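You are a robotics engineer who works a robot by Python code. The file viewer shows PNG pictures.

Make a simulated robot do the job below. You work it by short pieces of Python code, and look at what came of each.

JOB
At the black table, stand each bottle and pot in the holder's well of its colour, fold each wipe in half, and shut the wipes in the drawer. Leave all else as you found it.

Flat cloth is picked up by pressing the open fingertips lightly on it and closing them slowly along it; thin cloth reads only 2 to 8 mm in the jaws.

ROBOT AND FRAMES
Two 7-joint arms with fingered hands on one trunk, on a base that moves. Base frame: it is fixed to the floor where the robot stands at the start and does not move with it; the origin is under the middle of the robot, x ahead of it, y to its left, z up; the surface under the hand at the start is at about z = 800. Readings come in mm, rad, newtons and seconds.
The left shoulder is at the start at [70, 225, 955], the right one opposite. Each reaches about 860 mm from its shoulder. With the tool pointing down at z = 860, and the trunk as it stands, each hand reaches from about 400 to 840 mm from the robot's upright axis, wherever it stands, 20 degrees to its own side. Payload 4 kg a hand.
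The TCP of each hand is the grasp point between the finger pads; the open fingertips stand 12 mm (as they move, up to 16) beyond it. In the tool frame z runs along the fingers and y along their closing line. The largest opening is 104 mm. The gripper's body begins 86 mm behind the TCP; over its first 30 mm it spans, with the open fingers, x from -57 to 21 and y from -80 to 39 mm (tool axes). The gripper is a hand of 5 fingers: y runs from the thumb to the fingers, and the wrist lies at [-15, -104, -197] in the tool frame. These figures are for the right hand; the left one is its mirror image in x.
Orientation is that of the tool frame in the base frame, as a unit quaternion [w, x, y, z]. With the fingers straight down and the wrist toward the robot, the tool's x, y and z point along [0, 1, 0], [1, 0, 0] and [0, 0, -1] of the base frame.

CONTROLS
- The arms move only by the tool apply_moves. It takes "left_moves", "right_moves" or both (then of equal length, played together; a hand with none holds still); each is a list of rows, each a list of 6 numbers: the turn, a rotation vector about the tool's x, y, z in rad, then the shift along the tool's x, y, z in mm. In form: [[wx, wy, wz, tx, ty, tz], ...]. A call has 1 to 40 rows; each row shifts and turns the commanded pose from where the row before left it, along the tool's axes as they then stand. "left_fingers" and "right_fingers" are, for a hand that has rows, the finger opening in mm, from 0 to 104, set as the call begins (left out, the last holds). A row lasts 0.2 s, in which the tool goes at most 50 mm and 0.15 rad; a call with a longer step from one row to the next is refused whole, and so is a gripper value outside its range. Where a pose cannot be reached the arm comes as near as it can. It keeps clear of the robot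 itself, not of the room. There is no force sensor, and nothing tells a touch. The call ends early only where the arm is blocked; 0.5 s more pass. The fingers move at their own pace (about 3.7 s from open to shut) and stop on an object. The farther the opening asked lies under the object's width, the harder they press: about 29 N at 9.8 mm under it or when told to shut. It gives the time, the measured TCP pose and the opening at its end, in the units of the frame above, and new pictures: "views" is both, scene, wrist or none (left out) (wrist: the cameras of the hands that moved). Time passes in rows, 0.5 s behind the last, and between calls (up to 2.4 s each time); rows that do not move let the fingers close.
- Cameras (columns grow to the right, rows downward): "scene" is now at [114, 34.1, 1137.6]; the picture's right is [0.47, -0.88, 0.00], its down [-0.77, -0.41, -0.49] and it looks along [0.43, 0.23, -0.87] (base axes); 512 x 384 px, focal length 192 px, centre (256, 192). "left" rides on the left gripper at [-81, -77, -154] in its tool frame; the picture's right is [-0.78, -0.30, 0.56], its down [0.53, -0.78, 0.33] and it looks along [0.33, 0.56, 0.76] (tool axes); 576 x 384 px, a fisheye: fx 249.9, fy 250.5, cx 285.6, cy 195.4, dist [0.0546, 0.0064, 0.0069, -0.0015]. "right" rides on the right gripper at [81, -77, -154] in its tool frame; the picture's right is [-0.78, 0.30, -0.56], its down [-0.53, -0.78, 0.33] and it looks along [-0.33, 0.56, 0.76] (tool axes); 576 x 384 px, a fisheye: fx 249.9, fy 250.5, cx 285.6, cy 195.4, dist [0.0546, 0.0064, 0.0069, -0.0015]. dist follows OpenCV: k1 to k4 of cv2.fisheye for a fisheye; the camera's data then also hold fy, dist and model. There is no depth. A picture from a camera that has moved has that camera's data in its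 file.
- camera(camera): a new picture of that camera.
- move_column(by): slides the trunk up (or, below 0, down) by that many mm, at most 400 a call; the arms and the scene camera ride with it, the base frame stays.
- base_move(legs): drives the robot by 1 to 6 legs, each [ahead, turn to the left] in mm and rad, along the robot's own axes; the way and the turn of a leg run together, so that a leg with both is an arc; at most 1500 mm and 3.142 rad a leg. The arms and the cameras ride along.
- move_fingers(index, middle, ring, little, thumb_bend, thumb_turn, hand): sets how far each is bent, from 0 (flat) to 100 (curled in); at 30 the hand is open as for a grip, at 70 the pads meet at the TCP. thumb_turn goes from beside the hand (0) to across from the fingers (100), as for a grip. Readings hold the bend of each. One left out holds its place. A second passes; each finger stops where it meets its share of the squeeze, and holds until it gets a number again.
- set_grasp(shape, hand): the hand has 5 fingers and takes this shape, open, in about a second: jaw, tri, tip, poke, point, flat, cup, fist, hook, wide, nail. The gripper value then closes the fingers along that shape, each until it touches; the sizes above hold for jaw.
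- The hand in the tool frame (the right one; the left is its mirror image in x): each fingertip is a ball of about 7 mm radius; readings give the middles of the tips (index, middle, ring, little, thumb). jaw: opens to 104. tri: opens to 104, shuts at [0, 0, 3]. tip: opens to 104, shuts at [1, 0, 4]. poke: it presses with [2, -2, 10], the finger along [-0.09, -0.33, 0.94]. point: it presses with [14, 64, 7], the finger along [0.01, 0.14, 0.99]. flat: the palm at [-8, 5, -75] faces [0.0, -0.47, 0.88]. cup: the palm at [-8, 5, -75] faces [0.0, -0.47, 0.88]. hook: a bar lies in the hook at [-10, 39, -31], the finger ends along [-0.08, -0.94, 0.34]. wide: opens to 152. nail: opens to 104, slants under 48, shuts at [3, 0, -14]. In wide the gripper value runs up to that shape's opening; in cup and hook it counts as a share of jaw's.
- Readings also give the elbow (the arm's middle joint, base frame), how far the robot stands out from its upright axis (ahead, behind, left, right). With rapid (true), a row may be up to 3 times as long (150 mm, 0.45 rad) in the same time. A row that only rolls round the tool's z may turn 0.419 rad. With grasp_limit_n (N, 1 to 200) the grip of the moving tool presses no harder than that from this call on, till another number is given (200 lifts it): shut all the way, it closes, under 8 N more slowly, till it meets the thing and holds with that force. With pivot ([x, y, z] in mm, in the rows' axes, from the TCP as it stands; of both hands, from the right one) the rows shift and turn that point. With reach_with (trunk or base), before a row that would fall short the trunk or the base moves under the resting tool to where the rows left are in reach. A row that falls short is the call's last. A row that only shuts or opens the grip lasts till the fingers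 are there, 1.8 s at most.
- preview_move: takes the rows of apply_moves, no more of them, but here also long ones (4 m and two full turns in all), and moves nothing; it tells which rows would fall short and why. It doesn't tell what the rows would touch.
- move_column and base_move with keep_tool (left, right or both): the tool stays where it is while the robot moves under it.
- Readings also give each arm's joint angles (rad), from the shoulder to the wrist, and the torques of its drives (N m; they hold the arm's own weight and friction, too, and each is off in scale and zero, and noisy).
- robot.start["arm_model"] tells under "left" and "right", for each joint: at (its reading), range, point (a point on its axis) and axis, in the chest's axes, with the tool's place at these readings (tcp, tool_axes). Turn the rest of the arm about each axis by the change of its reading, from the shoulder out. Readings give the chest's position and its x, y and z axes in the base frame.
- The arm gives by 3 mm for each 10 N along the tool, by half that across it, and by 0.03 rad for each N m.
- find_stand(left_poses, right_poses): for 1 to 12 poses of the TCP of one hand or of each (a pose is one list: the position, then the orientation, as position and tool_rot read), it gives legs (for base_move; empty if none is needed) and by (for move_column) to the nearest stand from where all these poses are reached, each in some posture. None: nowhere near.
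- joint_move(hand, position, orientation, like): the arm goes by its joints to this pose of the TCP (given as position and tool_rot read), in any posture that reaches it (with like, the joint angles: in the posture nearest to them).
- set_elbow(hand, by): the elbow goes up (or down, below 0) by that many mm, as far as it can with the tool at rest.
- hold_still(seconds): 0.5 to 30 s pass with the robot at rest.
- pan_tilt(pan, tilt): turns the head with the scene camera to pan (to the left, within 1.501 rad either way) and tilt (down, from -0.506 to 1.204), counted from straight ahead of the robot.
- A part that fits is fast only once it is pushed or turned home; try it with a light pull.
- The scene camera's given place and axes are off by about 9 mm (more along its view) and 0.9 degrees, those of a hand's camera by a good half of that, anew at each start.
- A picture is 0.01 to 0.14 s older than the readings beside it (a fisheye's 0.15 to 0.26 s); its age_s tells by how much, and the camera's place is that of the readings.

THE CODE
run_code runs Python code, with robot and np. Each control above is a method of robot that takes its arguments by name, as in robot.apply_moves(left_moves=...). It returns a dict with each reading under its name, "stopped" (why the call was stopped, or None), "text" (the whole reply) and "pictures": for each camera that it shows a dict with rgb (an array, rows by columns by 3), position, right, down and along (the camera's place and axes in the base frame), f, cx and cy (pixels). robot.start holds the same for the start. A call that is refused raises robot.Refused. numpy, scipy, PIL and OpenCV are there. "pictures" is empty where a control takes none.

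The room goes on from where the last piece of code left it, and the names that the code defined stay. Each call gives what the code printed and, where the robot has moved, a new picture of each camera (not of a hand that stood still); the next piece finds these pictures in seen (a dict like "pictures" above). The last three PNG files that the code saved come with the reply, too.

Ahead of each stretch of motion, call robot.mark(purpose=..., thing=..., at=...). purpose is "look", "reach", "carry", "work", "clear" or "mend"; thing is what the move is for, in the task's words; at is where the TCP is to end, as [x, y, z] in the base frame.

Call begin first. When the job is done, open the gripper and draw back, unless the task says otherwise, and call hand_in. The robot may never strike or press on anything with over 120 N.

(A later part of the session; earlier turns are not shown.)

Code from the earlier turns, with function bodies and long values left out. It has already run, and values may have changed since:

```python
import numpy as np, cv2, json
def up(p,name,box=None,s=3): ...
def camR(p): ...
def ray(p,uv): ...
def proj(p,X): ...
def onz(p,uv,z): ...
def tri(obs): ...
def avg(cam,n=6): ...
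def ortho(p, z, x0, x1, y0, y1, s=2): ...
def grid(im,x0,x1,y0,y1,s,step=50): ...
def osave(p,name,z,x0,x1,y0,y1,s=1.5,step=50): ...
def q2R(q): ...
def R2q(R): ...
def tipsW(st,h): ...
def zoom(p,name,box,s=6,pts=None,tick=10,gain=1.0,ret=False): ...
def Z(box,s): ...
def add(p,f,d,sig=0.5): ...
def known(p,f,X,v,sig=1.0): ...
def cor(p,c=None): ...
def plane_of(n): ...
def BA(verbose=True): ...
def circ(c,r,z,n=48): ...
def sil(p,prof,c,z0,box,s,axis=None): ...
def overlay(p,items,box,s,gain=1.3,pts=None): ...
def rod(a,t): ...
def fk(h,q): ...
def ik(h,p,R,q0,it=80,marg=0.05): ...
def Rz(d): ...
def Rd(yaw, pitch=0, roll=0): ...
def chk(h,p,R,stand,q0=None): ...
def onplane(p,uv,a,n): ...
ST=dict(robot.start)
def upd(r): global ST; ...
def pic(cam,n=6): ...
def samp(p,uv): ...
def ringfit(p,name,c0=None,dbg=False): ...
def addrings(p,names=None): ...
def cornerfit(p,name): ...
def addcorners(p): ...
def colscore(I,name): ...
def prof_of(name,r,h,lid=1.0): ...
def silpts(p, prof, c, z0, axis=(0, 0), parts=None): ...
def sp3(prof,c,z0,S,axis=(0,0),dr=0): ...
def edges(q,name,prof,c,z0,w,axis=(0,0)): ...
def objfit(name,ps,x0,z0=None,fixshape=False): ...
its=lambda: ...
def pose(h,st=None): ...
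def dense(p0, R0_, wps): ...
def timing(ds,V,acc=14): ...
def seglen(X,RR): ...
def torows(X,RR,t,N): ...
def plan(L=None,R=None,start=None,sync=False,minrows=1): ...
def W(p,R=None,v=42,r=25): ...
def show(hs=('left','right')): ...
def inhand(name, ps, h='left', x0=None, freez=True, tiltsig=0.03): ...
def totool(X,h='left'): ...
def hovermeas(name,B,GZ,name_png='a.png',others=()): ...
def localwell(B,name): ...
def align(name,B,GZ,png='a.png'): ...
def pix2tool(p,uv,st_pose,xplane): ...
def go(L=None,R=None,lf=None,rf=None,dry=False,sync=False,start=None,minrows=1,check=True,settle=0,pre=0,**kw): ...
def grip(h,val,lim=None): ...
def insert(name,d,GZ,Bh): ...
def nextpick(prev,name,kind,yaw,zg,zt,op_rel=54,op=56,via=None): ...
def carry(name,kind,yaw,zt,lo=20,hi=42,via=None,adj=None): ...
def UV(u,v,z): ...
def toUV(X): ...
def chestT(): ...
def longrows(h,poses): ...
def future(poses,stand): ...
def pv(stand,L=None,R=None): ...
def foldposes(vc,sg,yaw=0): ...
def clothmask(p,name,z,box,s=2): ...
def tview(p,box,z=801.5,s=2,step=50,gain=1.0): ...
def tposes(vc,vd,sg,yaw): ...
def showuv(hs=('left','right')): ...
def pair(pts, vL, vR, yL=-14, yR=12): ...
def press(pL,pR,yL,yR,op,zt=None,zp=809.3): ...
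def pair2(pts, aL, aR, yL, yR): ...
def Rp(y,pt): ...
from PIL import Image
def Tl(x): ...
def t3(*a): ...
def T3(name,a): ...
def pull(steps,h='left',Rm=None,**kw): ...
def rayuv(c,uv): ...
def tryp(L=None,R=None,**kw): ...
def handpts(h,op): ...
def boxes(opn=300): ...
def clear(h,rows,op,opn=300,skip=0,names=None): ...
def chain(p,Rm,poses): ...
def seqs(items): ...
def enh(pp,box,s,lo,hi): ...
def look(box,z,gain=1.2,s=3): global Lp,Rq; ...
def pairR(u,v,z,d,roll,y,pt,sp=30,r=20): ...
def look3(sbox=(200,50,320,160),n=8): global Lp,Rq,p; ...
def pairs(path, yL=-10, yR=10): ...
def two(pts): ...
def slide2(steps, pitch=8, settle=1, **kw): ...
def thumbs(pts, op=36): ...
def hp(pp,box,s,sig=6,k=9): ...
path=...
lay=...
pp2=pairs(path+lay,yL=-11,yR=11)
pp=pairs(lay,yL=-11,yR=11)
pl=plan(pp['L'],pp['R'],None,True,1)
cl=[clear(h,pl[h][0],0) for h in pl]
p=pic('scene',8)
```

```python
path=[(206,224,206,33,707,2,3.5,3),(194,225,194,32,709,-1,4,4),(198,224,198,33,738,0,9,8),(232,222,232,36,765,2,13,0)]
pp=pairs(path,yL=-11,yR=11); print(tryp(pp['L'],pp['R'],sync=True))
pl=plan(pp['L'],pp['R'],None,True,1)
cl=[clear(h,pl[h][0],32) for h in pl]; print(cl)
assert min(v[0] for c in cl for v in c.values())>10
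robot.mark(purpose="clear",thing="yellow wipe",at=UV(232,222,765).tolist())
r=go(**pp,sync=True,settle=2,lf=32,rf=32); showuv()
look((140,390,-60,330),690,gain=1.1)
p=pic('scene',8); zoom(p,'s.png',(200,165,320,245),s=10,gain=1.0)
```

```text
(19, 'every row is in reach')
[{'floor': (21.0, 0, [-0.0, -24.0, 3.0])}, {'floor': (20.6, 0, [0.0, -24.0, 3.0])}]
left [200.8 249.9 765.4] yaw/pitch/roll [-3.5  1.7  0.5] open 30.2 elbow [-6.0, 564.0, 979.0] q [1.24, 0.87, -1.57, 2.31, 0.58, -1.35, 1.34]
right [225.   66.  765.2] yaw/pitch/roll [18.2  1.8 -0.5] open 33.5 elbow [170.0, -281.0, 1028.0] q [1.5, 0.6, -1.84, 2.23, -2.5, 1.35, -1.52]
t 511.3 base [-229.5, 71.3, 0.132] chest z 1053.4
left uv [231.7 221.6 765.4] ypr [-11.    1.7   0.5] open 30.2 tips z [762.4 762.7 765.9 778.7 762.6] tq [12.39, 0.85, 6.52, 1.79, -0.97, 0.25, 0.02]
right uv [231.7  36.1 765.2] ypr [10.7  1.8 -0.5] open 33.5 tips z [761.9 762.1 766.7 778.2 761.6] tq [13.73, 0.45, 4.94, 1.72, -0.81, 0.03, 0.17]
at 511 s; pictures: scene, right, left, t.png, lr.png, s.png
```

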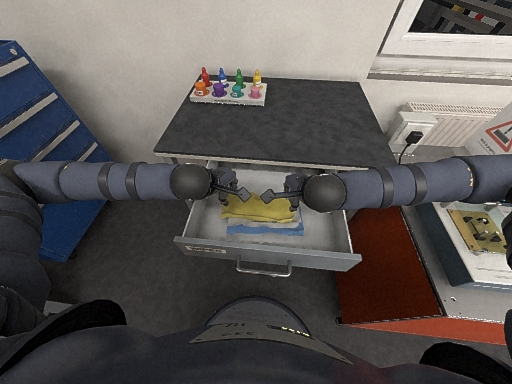

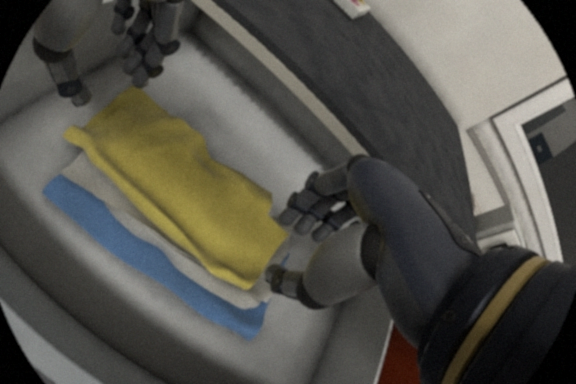

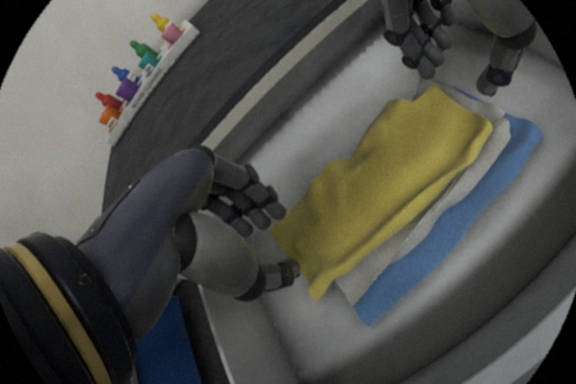

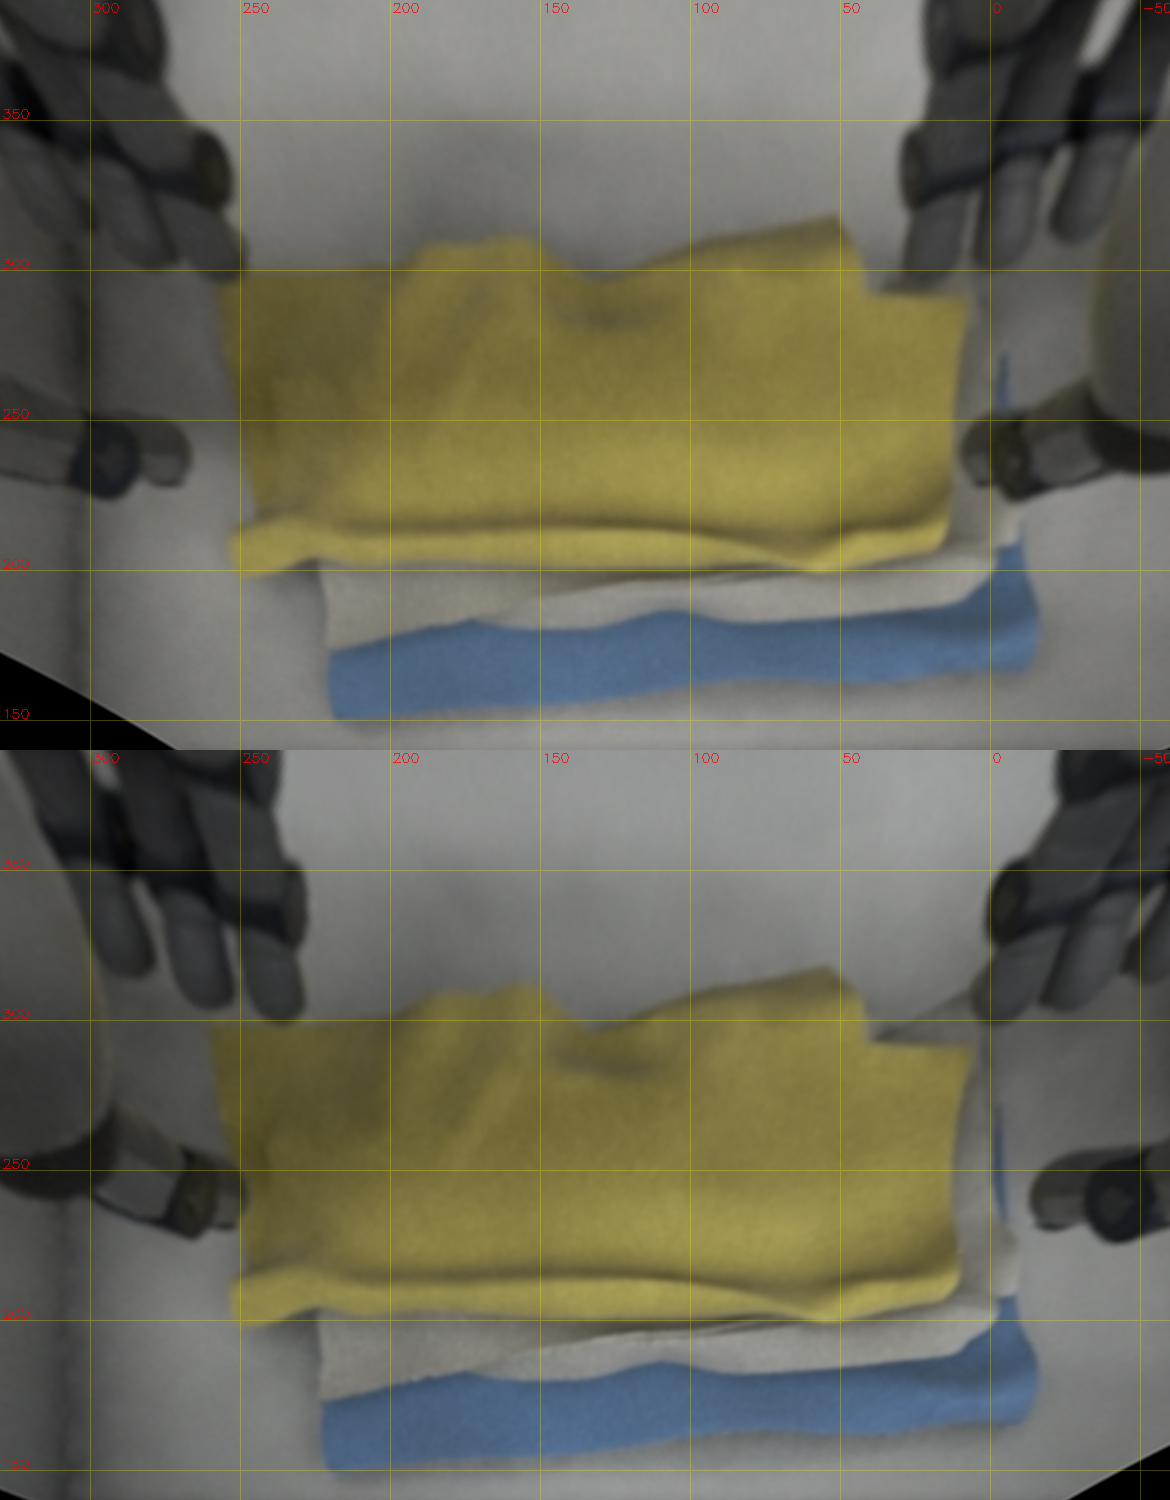

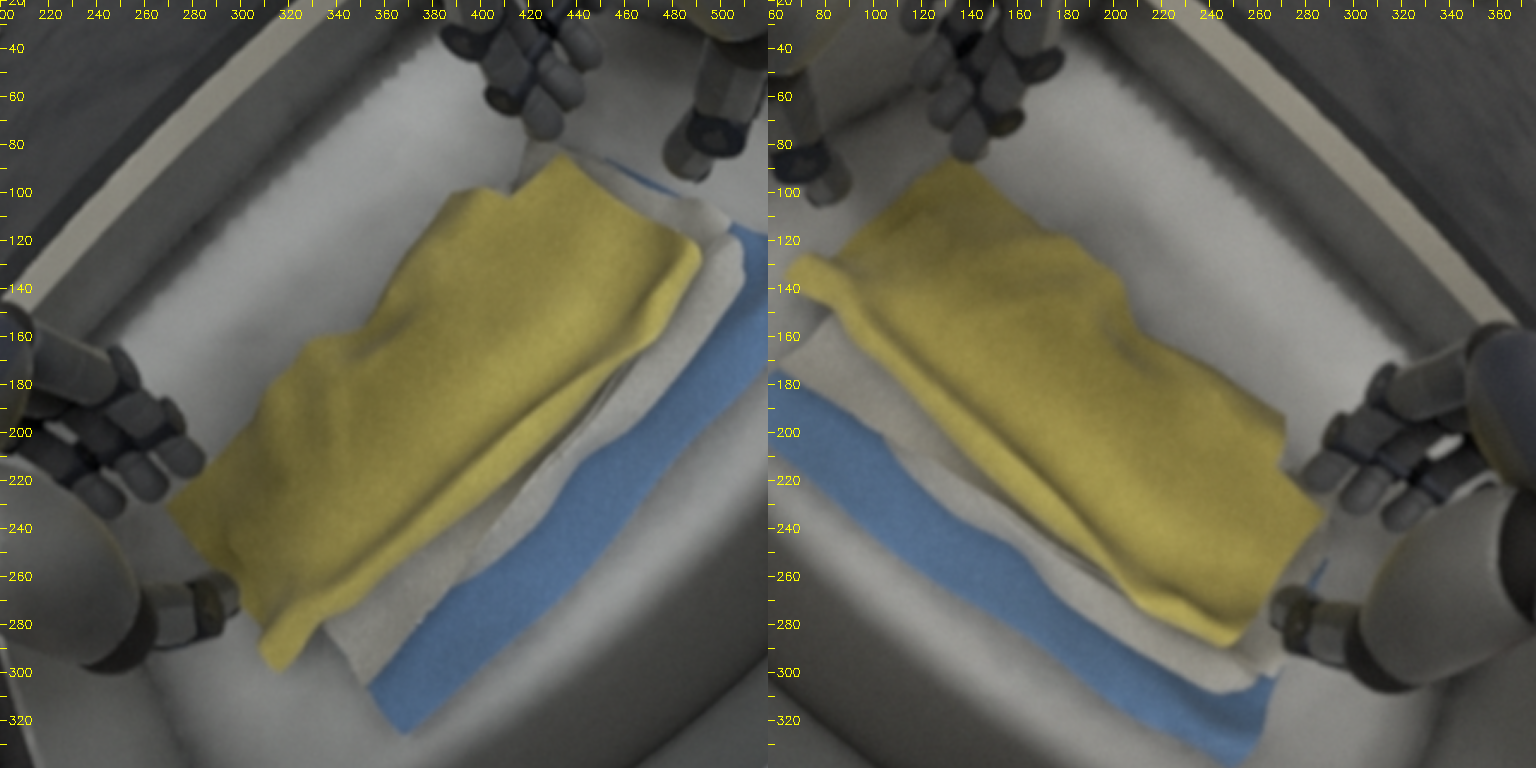

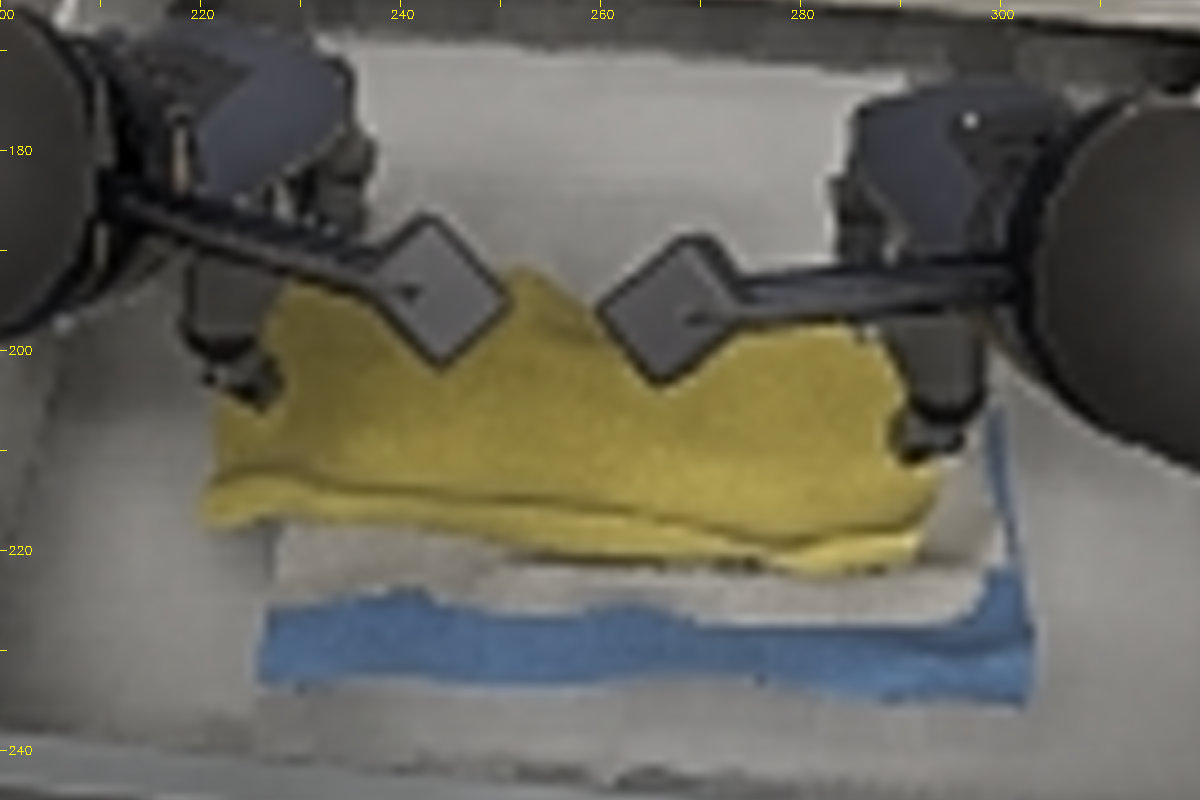

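```python
Lp=pic('left',24); Rq=pic('right',24); p=pic('scene',16)
def enhc(pp,box,s,lo,hi,ch=None):
    x0,y0,x1,y1=box; im=pp['rgb'][y0:y1,x0:x1].astype(float)
    im=cv2.resize(im,None,fx=s,fy=s,interpolation=cv2.INTER_CUBIC)
    im=(np.clip((im-lo)/(hi-lo),0,1)*255).astype(np.uint8).copy()
    for x in range((x0//20+1)*20,x1,20): cv2.putText(im,str(x),(int((x-x0)*s)-10,12),0,0.4,(255,60,60),1)
    for y in range((y0//20+1)*20,y1,20): cv2.putText(im,str(y),(0,int((y-y0)*s)+4),0,0.4,(255,60,60),1)
    return im
Image.fromarray(enhc(Lp,(255,70,505,310),5,45,135)).save('z1.png')
Image.fromarray(enhc(Rq,(55,70,305,310),5,55,150)).save('z2.png')
```

```text
at 511 s; pictures: z1.png, z2.png
```

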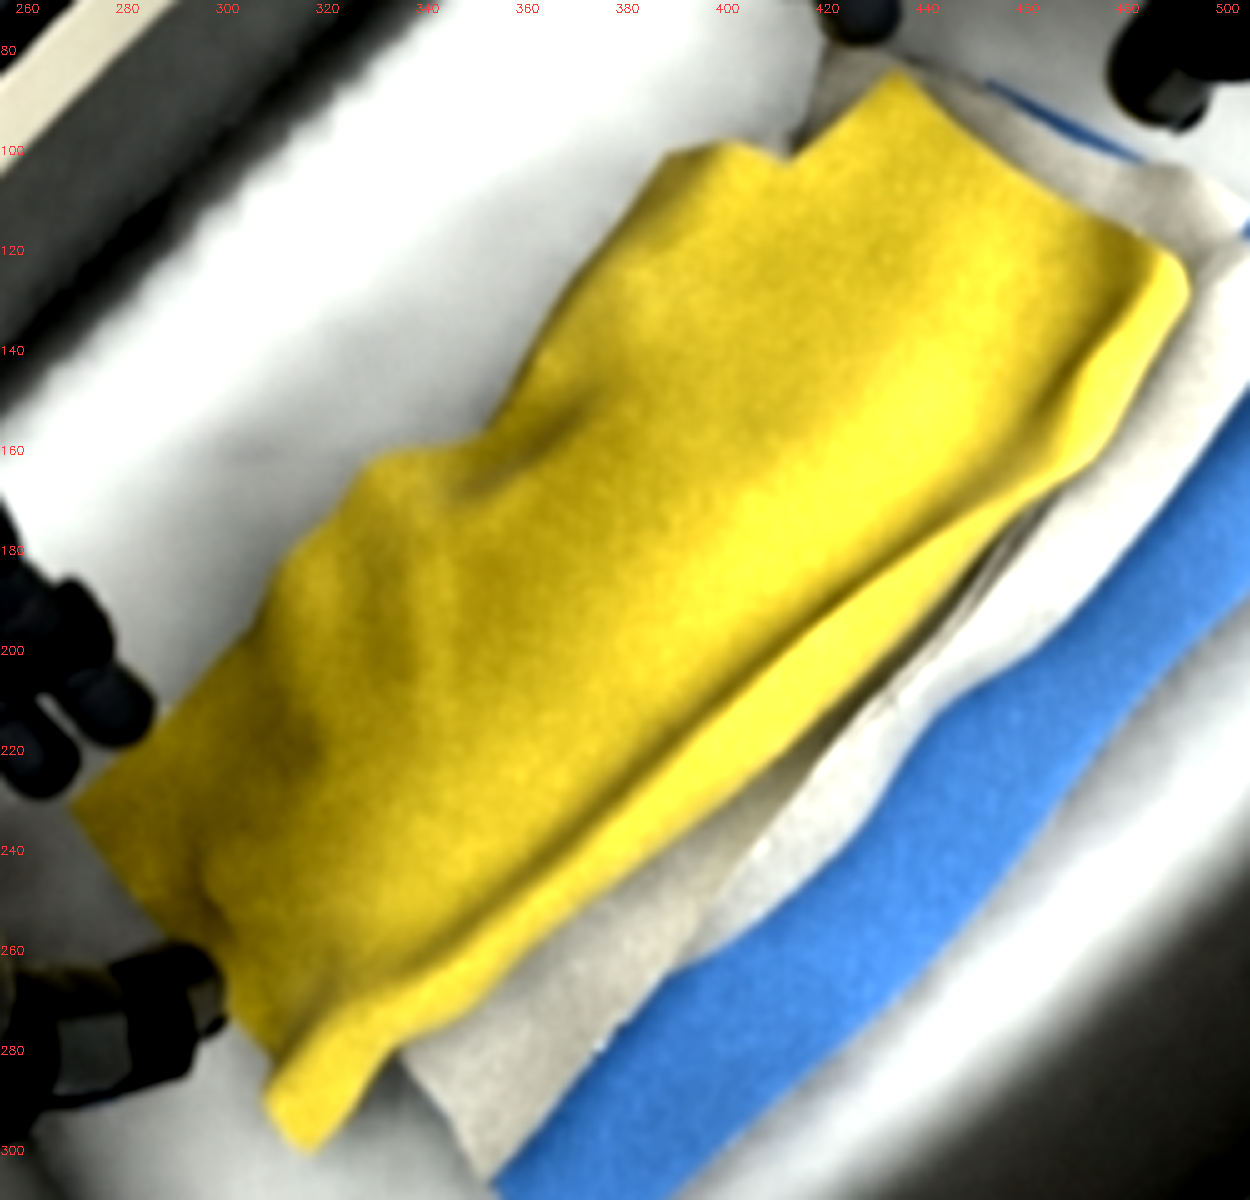

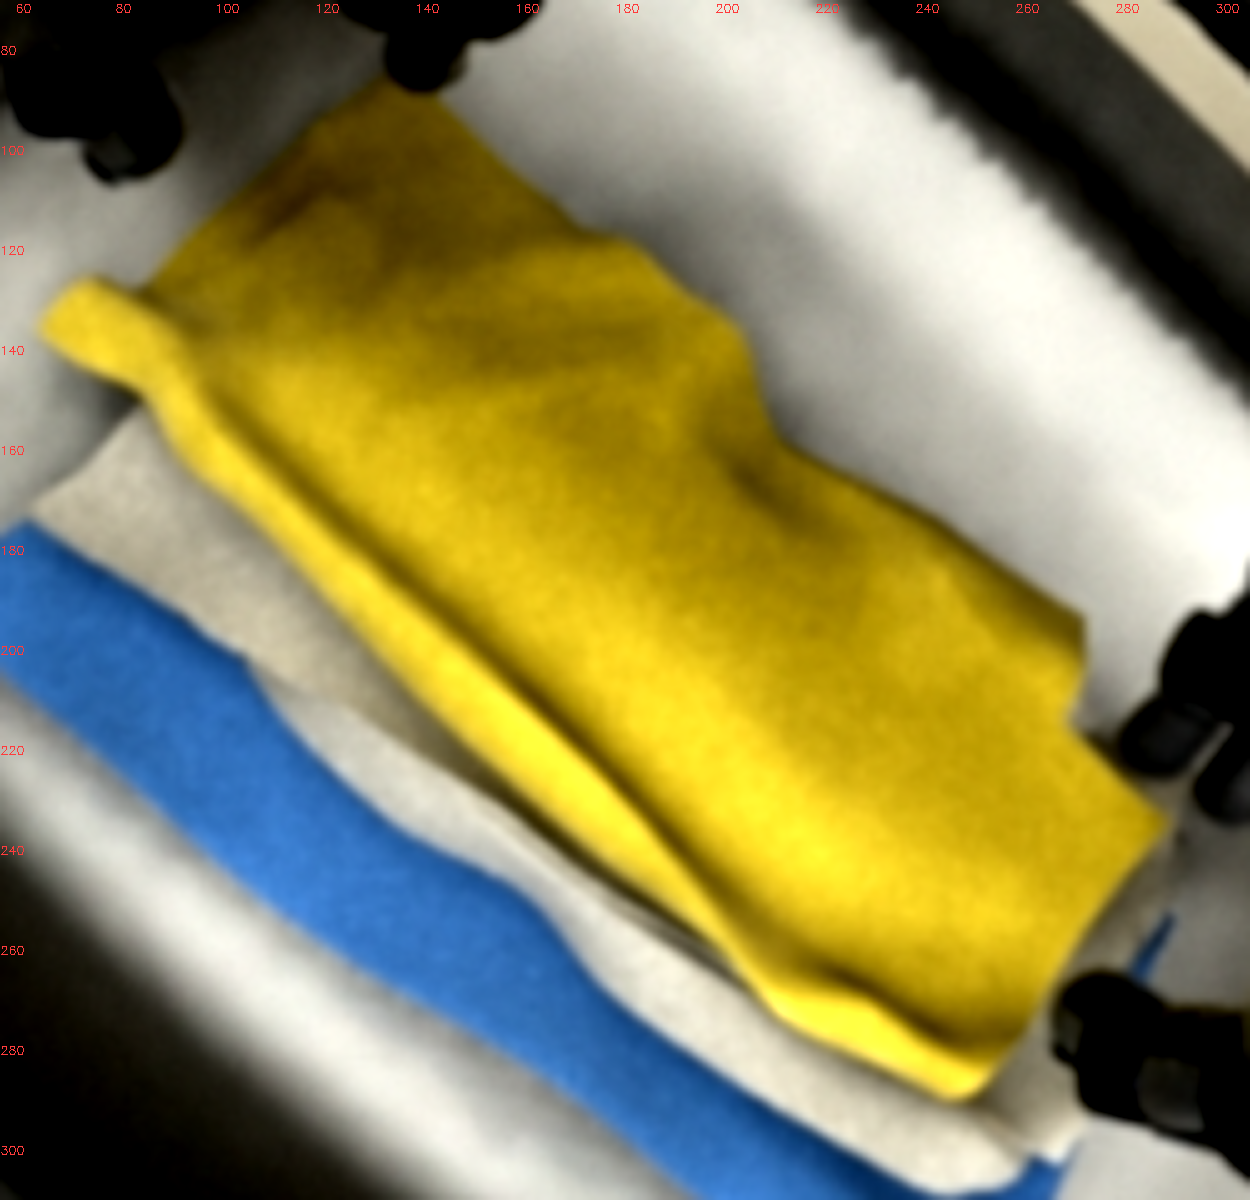

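```python
for nm,a,b in [('cornerA',(388,101),(271.3,193.5)),('mid',(402,98),(271,205)),('junction',(412.3,102.3),(268,215.5)),('cornerB',(434,84),(287.5,235)),('bump1',(329,162),(201,134.5)),('bump2',(312,180),(180,118)),('notch',(352,157),(211,159)),('mark',(360,161),(209,170)),('crestL',(316,300),(63,135)),('leftmark',(297,251),(110,112))]:
    T3(nm,[(cor(Lp),a),(cor(Rq),b)])
print(toUV(onz(cor(Lp),(268.5,231),678)))
def hpy(pp,box,s,sig=5,k=14):
    x0,y0,x1,y1=box; c=pp['rgb'].astype(float); im=c[...,:2].mean(2)
    m=cv2.erode(((c[...,0]-c[...,2])>28).astype(np.uint8),np.ones((3,3),np.uint8)).astype(float)
    lo=cv2.GaussianBlur(im*m,(0,0),sig)/np.maximum(cv2.GaussianBlur(m,(0,0),sig),1e-3)
    d=((cv2.GaussianBlur(im*m,(0,0),0.7)/np.maximum(cv2.GaussianBlur(m,(0,0),0.7),1e-3)-lo)*k+128)*m
    d=cv2.resize(np.clip(d[y0:y1,x0:x1],0,255),None,fx=s,fy=s,interpolation=cv2.INTER_CUBIC)
    im=np.dstack([np.clip(d,0,255)]*3).astype(np.uint8).copy()
    for x in range((x0//20+1)*20,x1,20): cv2.putText(im,str(x),(int((x-x0)*s)-10,12),0,0.4,(255,60,60),1)
    for y in range((y0//20+1)*20,y1,20): cv2.putText(im,str(y),(0,int((y-y0)*s)+4),0,0.4,(255,60,60),1)
    return im
Lp=pic('left',40); Rq=pic('right',40)
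Image.fromarray(hpy(Lp,(255,70,505,310),5,k=24)).save('z3.png')
Image.fromarray(hpy(Rq,(55,70,305,310),5,k=24)).save('z4.png')
```

```text
cornerA [332.6  47.3 671.3] [[0.0, 0.0], [0.0, -0.0]]
mid [302.3  45.2 694.6] [[0.4, 0.3], [0.2, -0.4]]
junction [294.   39.3 687. ] [[0.4, 0.3], [0.2, -0.4]]
cornerB [286.4   9.4 694.5] [[0.2, 0.2], [0.1, -0.2]]
bump1 [299.  154.4 706.1] [[0.1, 0.0], [0.0, -0.1]]
bump2 [287.7 178.9 717.5] [[0.3, 0.2], [0.2, -0.3]]
notch [304.5 131.2 677.1] [[-0.1, -0.1], [-0.1, 0.1]]
mark [306.6 125.7 655. ] [[0.5, 0.4], [0.3, -0.5]]
crestL [199.3 252.2 686.5] [[-0.2, -0.3], [-0.2, 0.3]]
leftmark [250.9 240.4 693. ] [[0.6, 0.5], [0.5, -0.7]]
[307.1 266.4 678. ]
at 511 s; pictures: z3.png, z4.png
```

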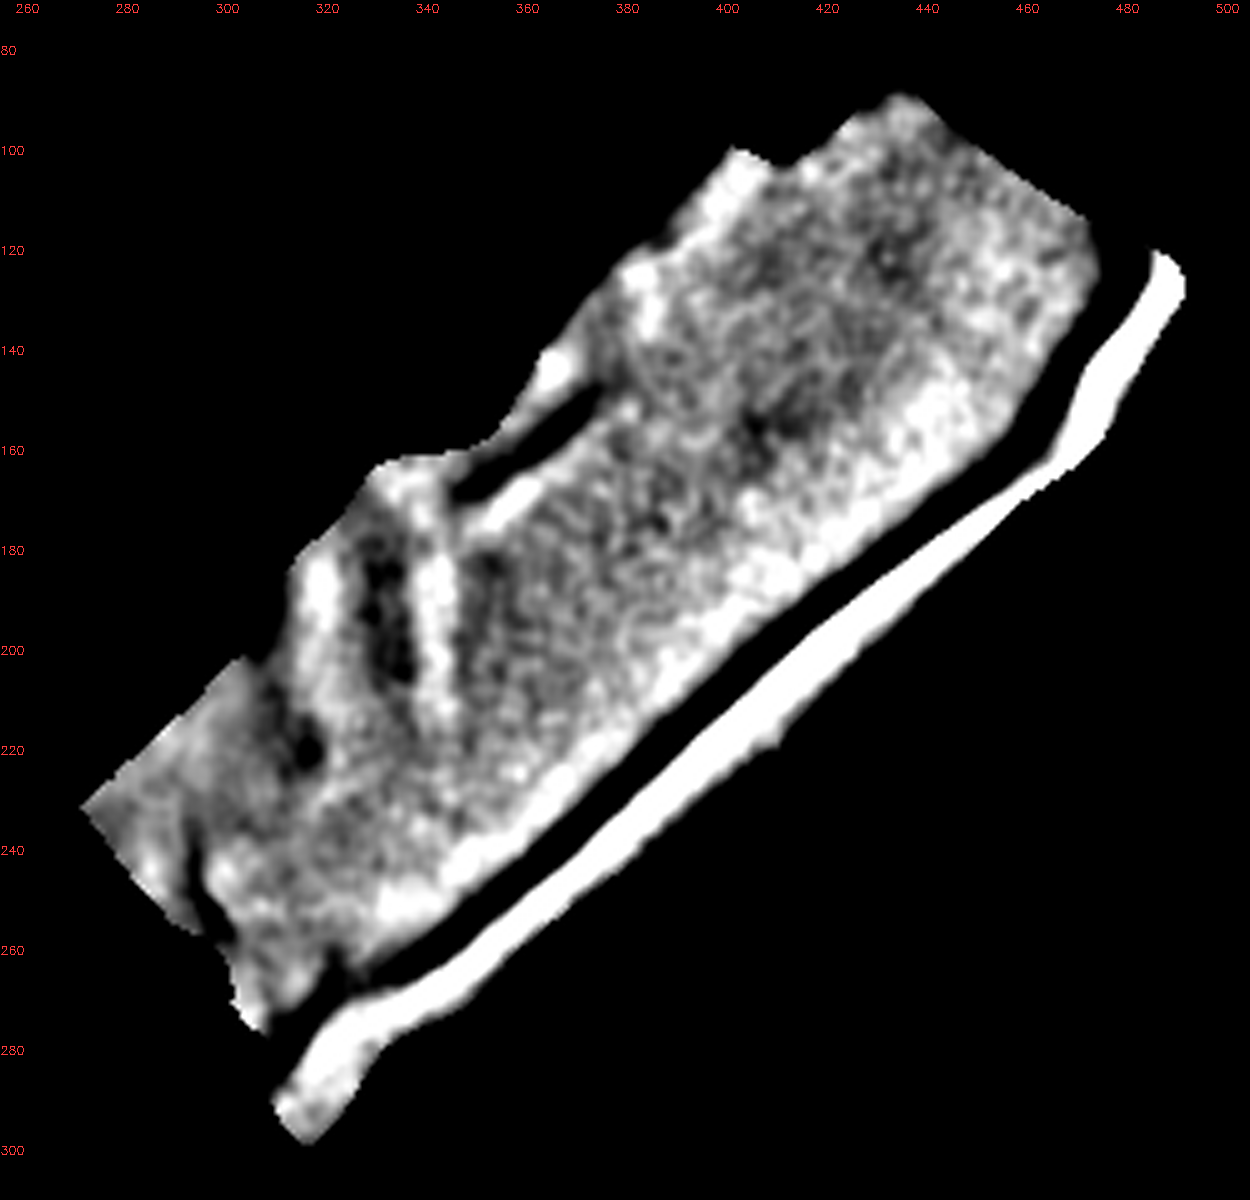

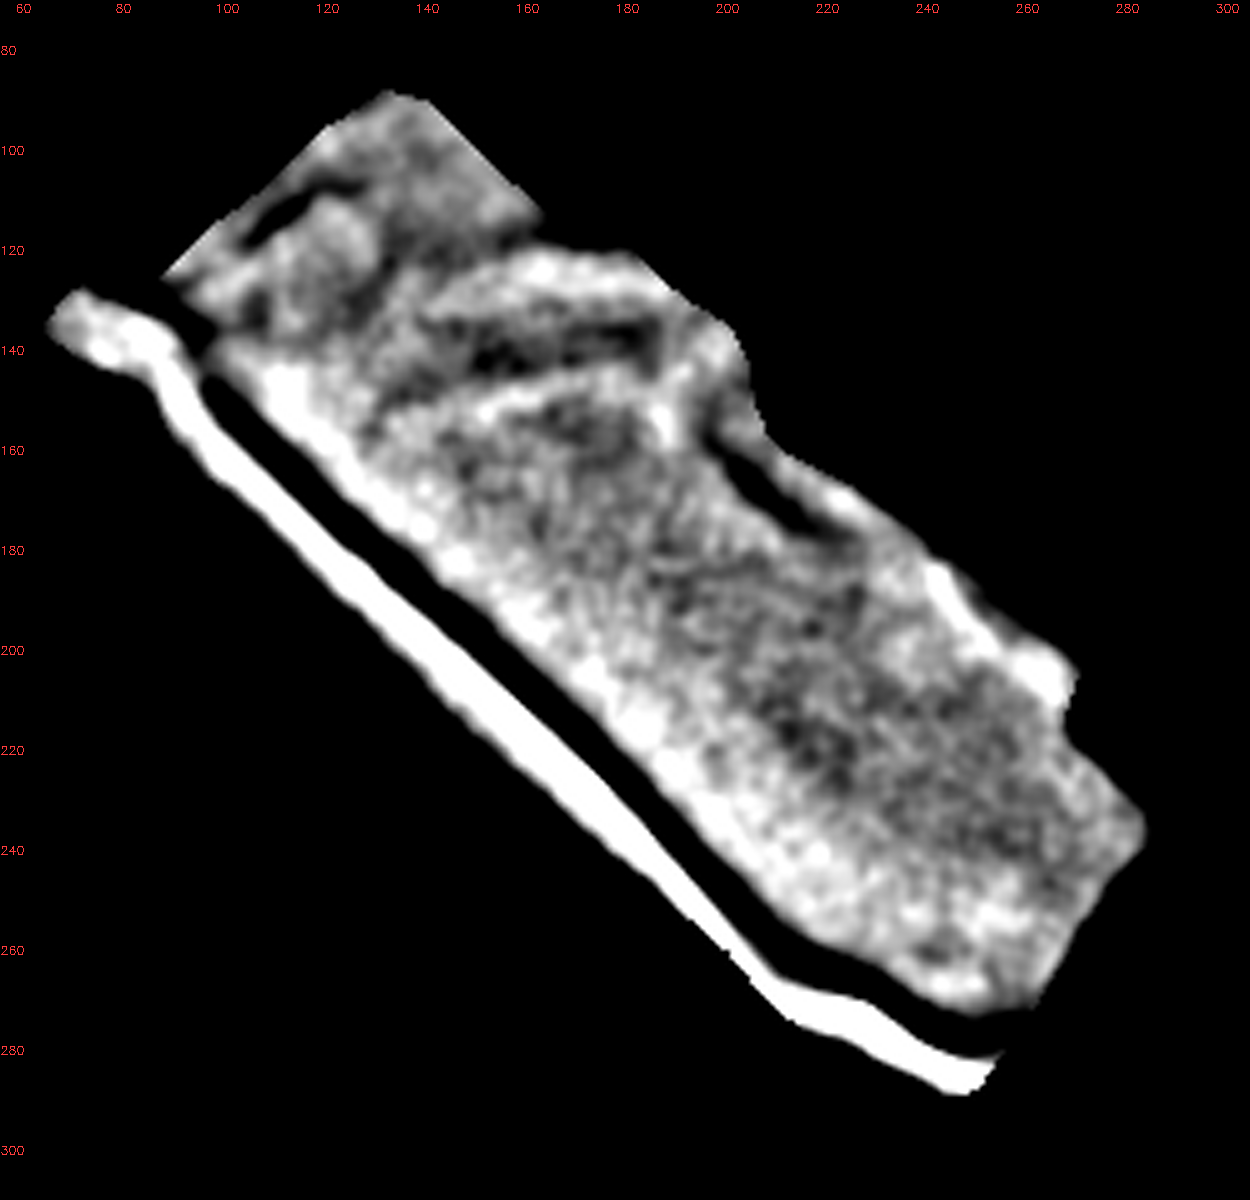

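```python
a=enhc(Lp,(420,95,530,205),7,45,150); b=enhc(Rq,(170,225,280,335),7,55,170)
Image.fromarray(np.hstack([a,b])).save('z5.png')
a=enhc(Lp,(285,230,395,330),7,45,150); b=enhc(Rq,(40,100,150,200),7,55,170)
Image.fromarray(np.hstack([a,b])).save('z6.png')
```

```text
at 511 s; pictures: z5.png, z6.png
```

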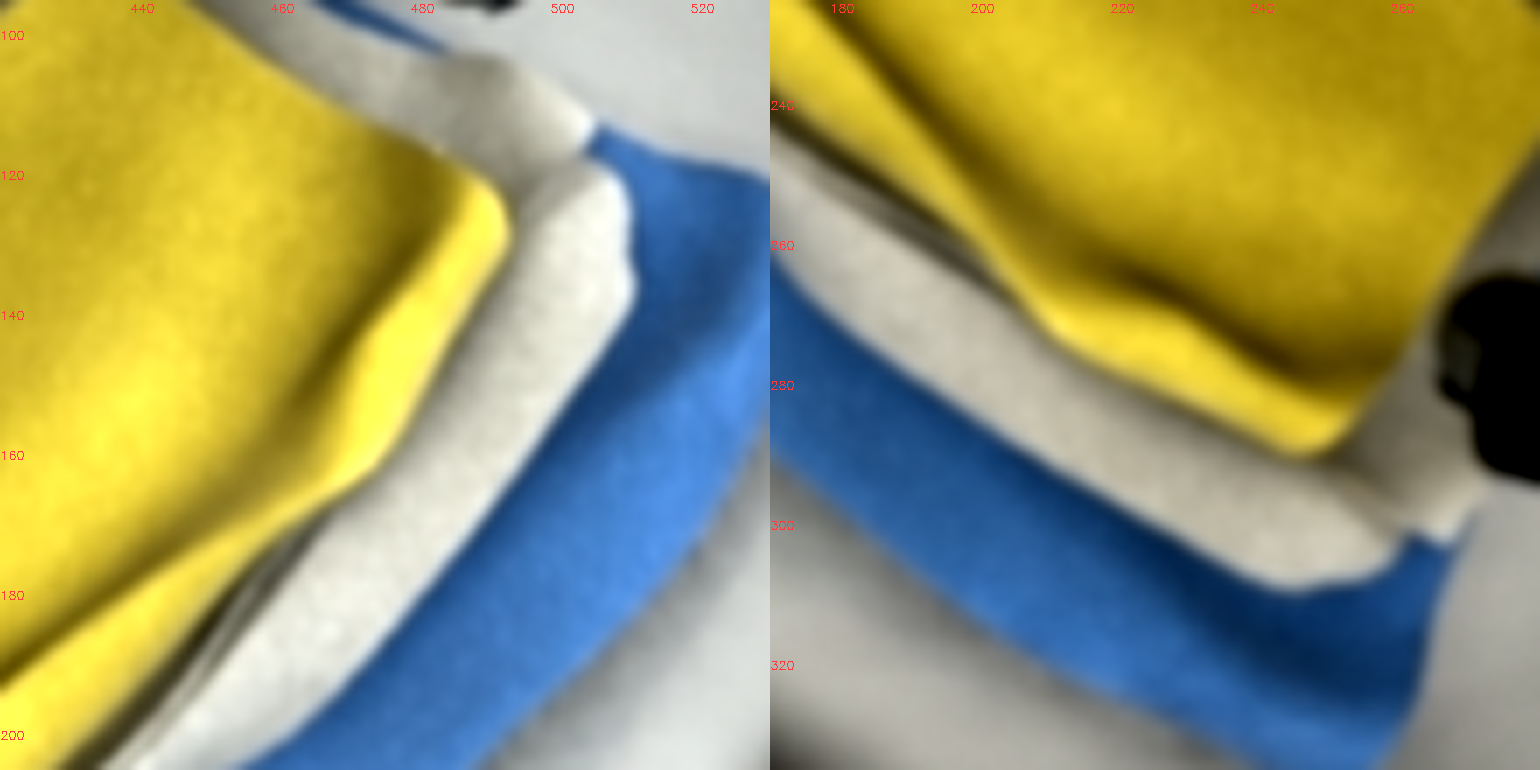

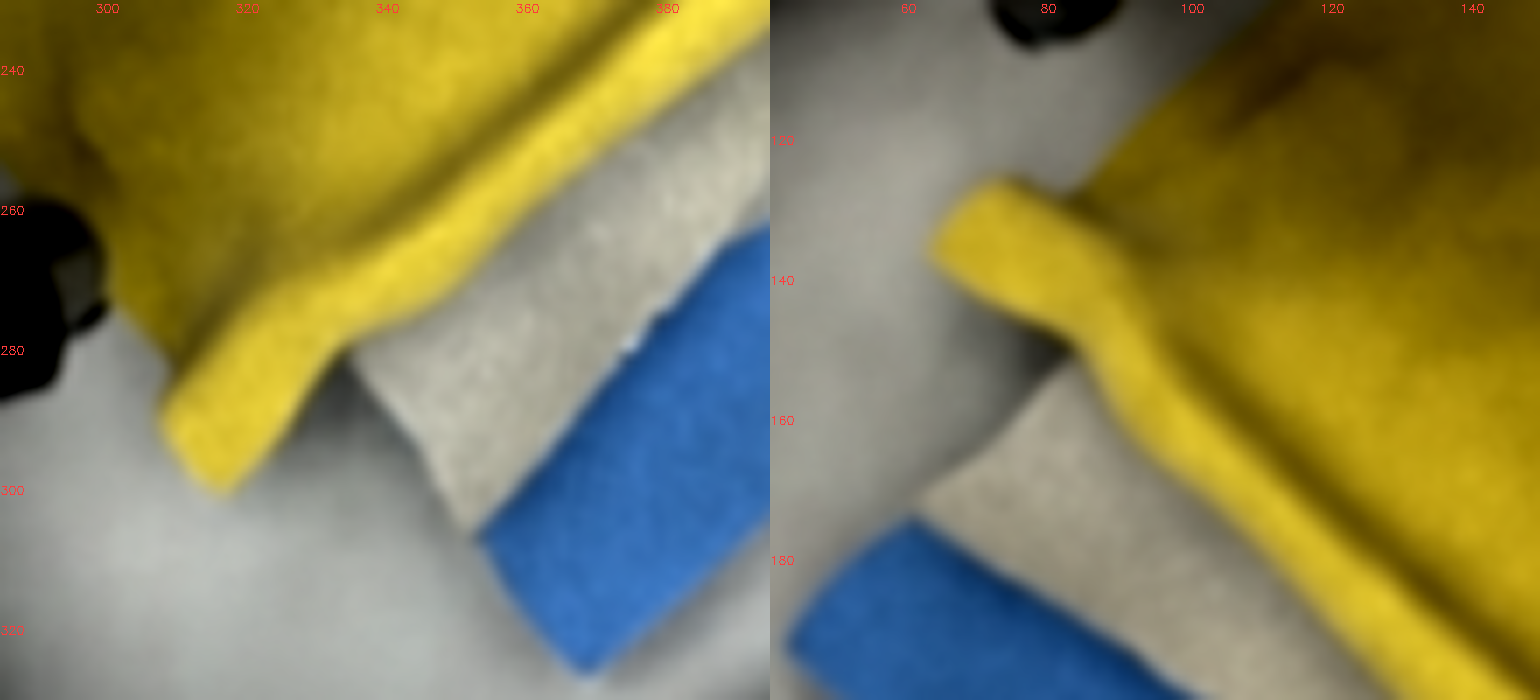

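```python
for nm,a,b in [('y tip',(492,129),(245,289.5)),('y top',(486,120),(252,284)),('y kink',(473,162),(210,273)),('y bump',(472,143),(227,269.5)),('w hem corner',(507,120),(259,304)),('w hem low',(510,137),(245,309)),('w top corner',(504.5,112),(267,302)),('ear top',(308,289),(73,125)),('ear low',(316,300.5),(63,135.5)),('neck',(334,280),(84,149)),('w left corner',(352,307),(61,172))]:
    T3(nm,[(cor(Lp),a),(cor(Rq),b)])
print(toUV(np.array(Lp['position'])),toUV(np.array(Rq['position'])))
```

```text
y tip [203.8  22.3 700.1] [[-0.1, -0.1], [-0.0, 0.1]]
y top [211.5  20.8 704.5] [[0.5, 0.3], [0.3, -0.5]]
y kink [197.2  58.  695.6] [[-0.1, -0.1], [-0.1, 0.1]]
y bump [206.3  49.4 706.9] [[-0.2, -0.2], [-0.1, 0.2]]
w hem corner [203.1  -3.2 688. ] [[-0.5, -0.4], [-0.3, 0.5]]
w hem low [194.    1.  672.6] [[-0.6, -0.5], [-0.4, 0.6]]
w top corner [211.  -11.4 685.4] [[-0.3, -0.2], [-0.2, 0.3]]
ear top [211.6 251.2 692.6] [[-0.3, -0.3], [-0.3, 0.3]]
ear low [200.  254.1 682.8] [[-0.2, -0.3], [-0.3, 0.3]]
neck [204.4 224.9 688.5] [[-0.5, -0.5], [-0.5, 0.6]]
w left corner [176.2 229.3 672.2] [[-0.6, -0.8], [-0.7, 0.7]]
[136.8 156.4 916.4] [135.  101.3 915.7]
at 511 s; pictures: none, as the robot has not moved
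```

```python
pts=[(219,233,715,222,47,722,2,14,5),(217,233,692,219,47,700,2,6,0)]
pp=two(pts); print(tryp(pp['L'],pp['R'],sync=True))
robot.mark(purpose="mend",thing="yellow wipe",at=UV(203,233,692).tolist())
r=go(**pp,sync=True,settle=2); showuv()
for h in ('left','right'): print(h,[toUV(x).round(1).tolist() for x in tipsW(ST,h)])
look((140,390,-60,330),692,gain=1.1)
```

```text
(9, 'every row is in reach')
left [185.  259.5 692.3] yaw/pitch/roll [-2.5  2.3  0.6] open 30.2 elbow [-25.0, 565.0, 946.0] q [1.07, 0.88, -1.66, 2.25, 0.33, -1.25, 1.42]
right [210.9  75.3 699.9] yaw/pitch/roll [17.8  1.8 -0.1] open 33.5 elbow [170.0, -263.0, 985.0] q [1.35, 0.54, -1.93, 2.15, -2.7, 1.33, -1.43]
t 513.6 base [-229.5, 71.3, 0.132] chest z 1055.2
left uv [217.3 233.1 692.3] ypr [-10.    2.3   0.6] open 30.2 tips z [689.6 689.9 693.2 706.  689.2] tq [11.24, 2.69, 6.26, 3.5, -0.85, 0.12, 0.05]
right uv [218.9  47.1 699.9] ypr [10.3  1.8 -0.1] open 33.5 tips z [696.6 696.8 701.1 712.6 696.3] tq [13.54, -0.36, 5.13, 2.49, -0.69, 0.04, 0.14]
left [[239.6, 223.0, 689.6], [241.8, 240.1, 689.9], [245.3, 255.1, 693.2], [249.2, 270.6, 706.0], [193.1, 237.2, 689.2]]
right [[240.5, 56.9, 696.6], [244.1, 40.1, 696.8], [245.7, 23.8, 701.1], [251.9, 10.7, 712.6], [195.1, 42.5, 696.3]]
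at 514 s; pictures: scene, right, left, t.png, lr.png
```

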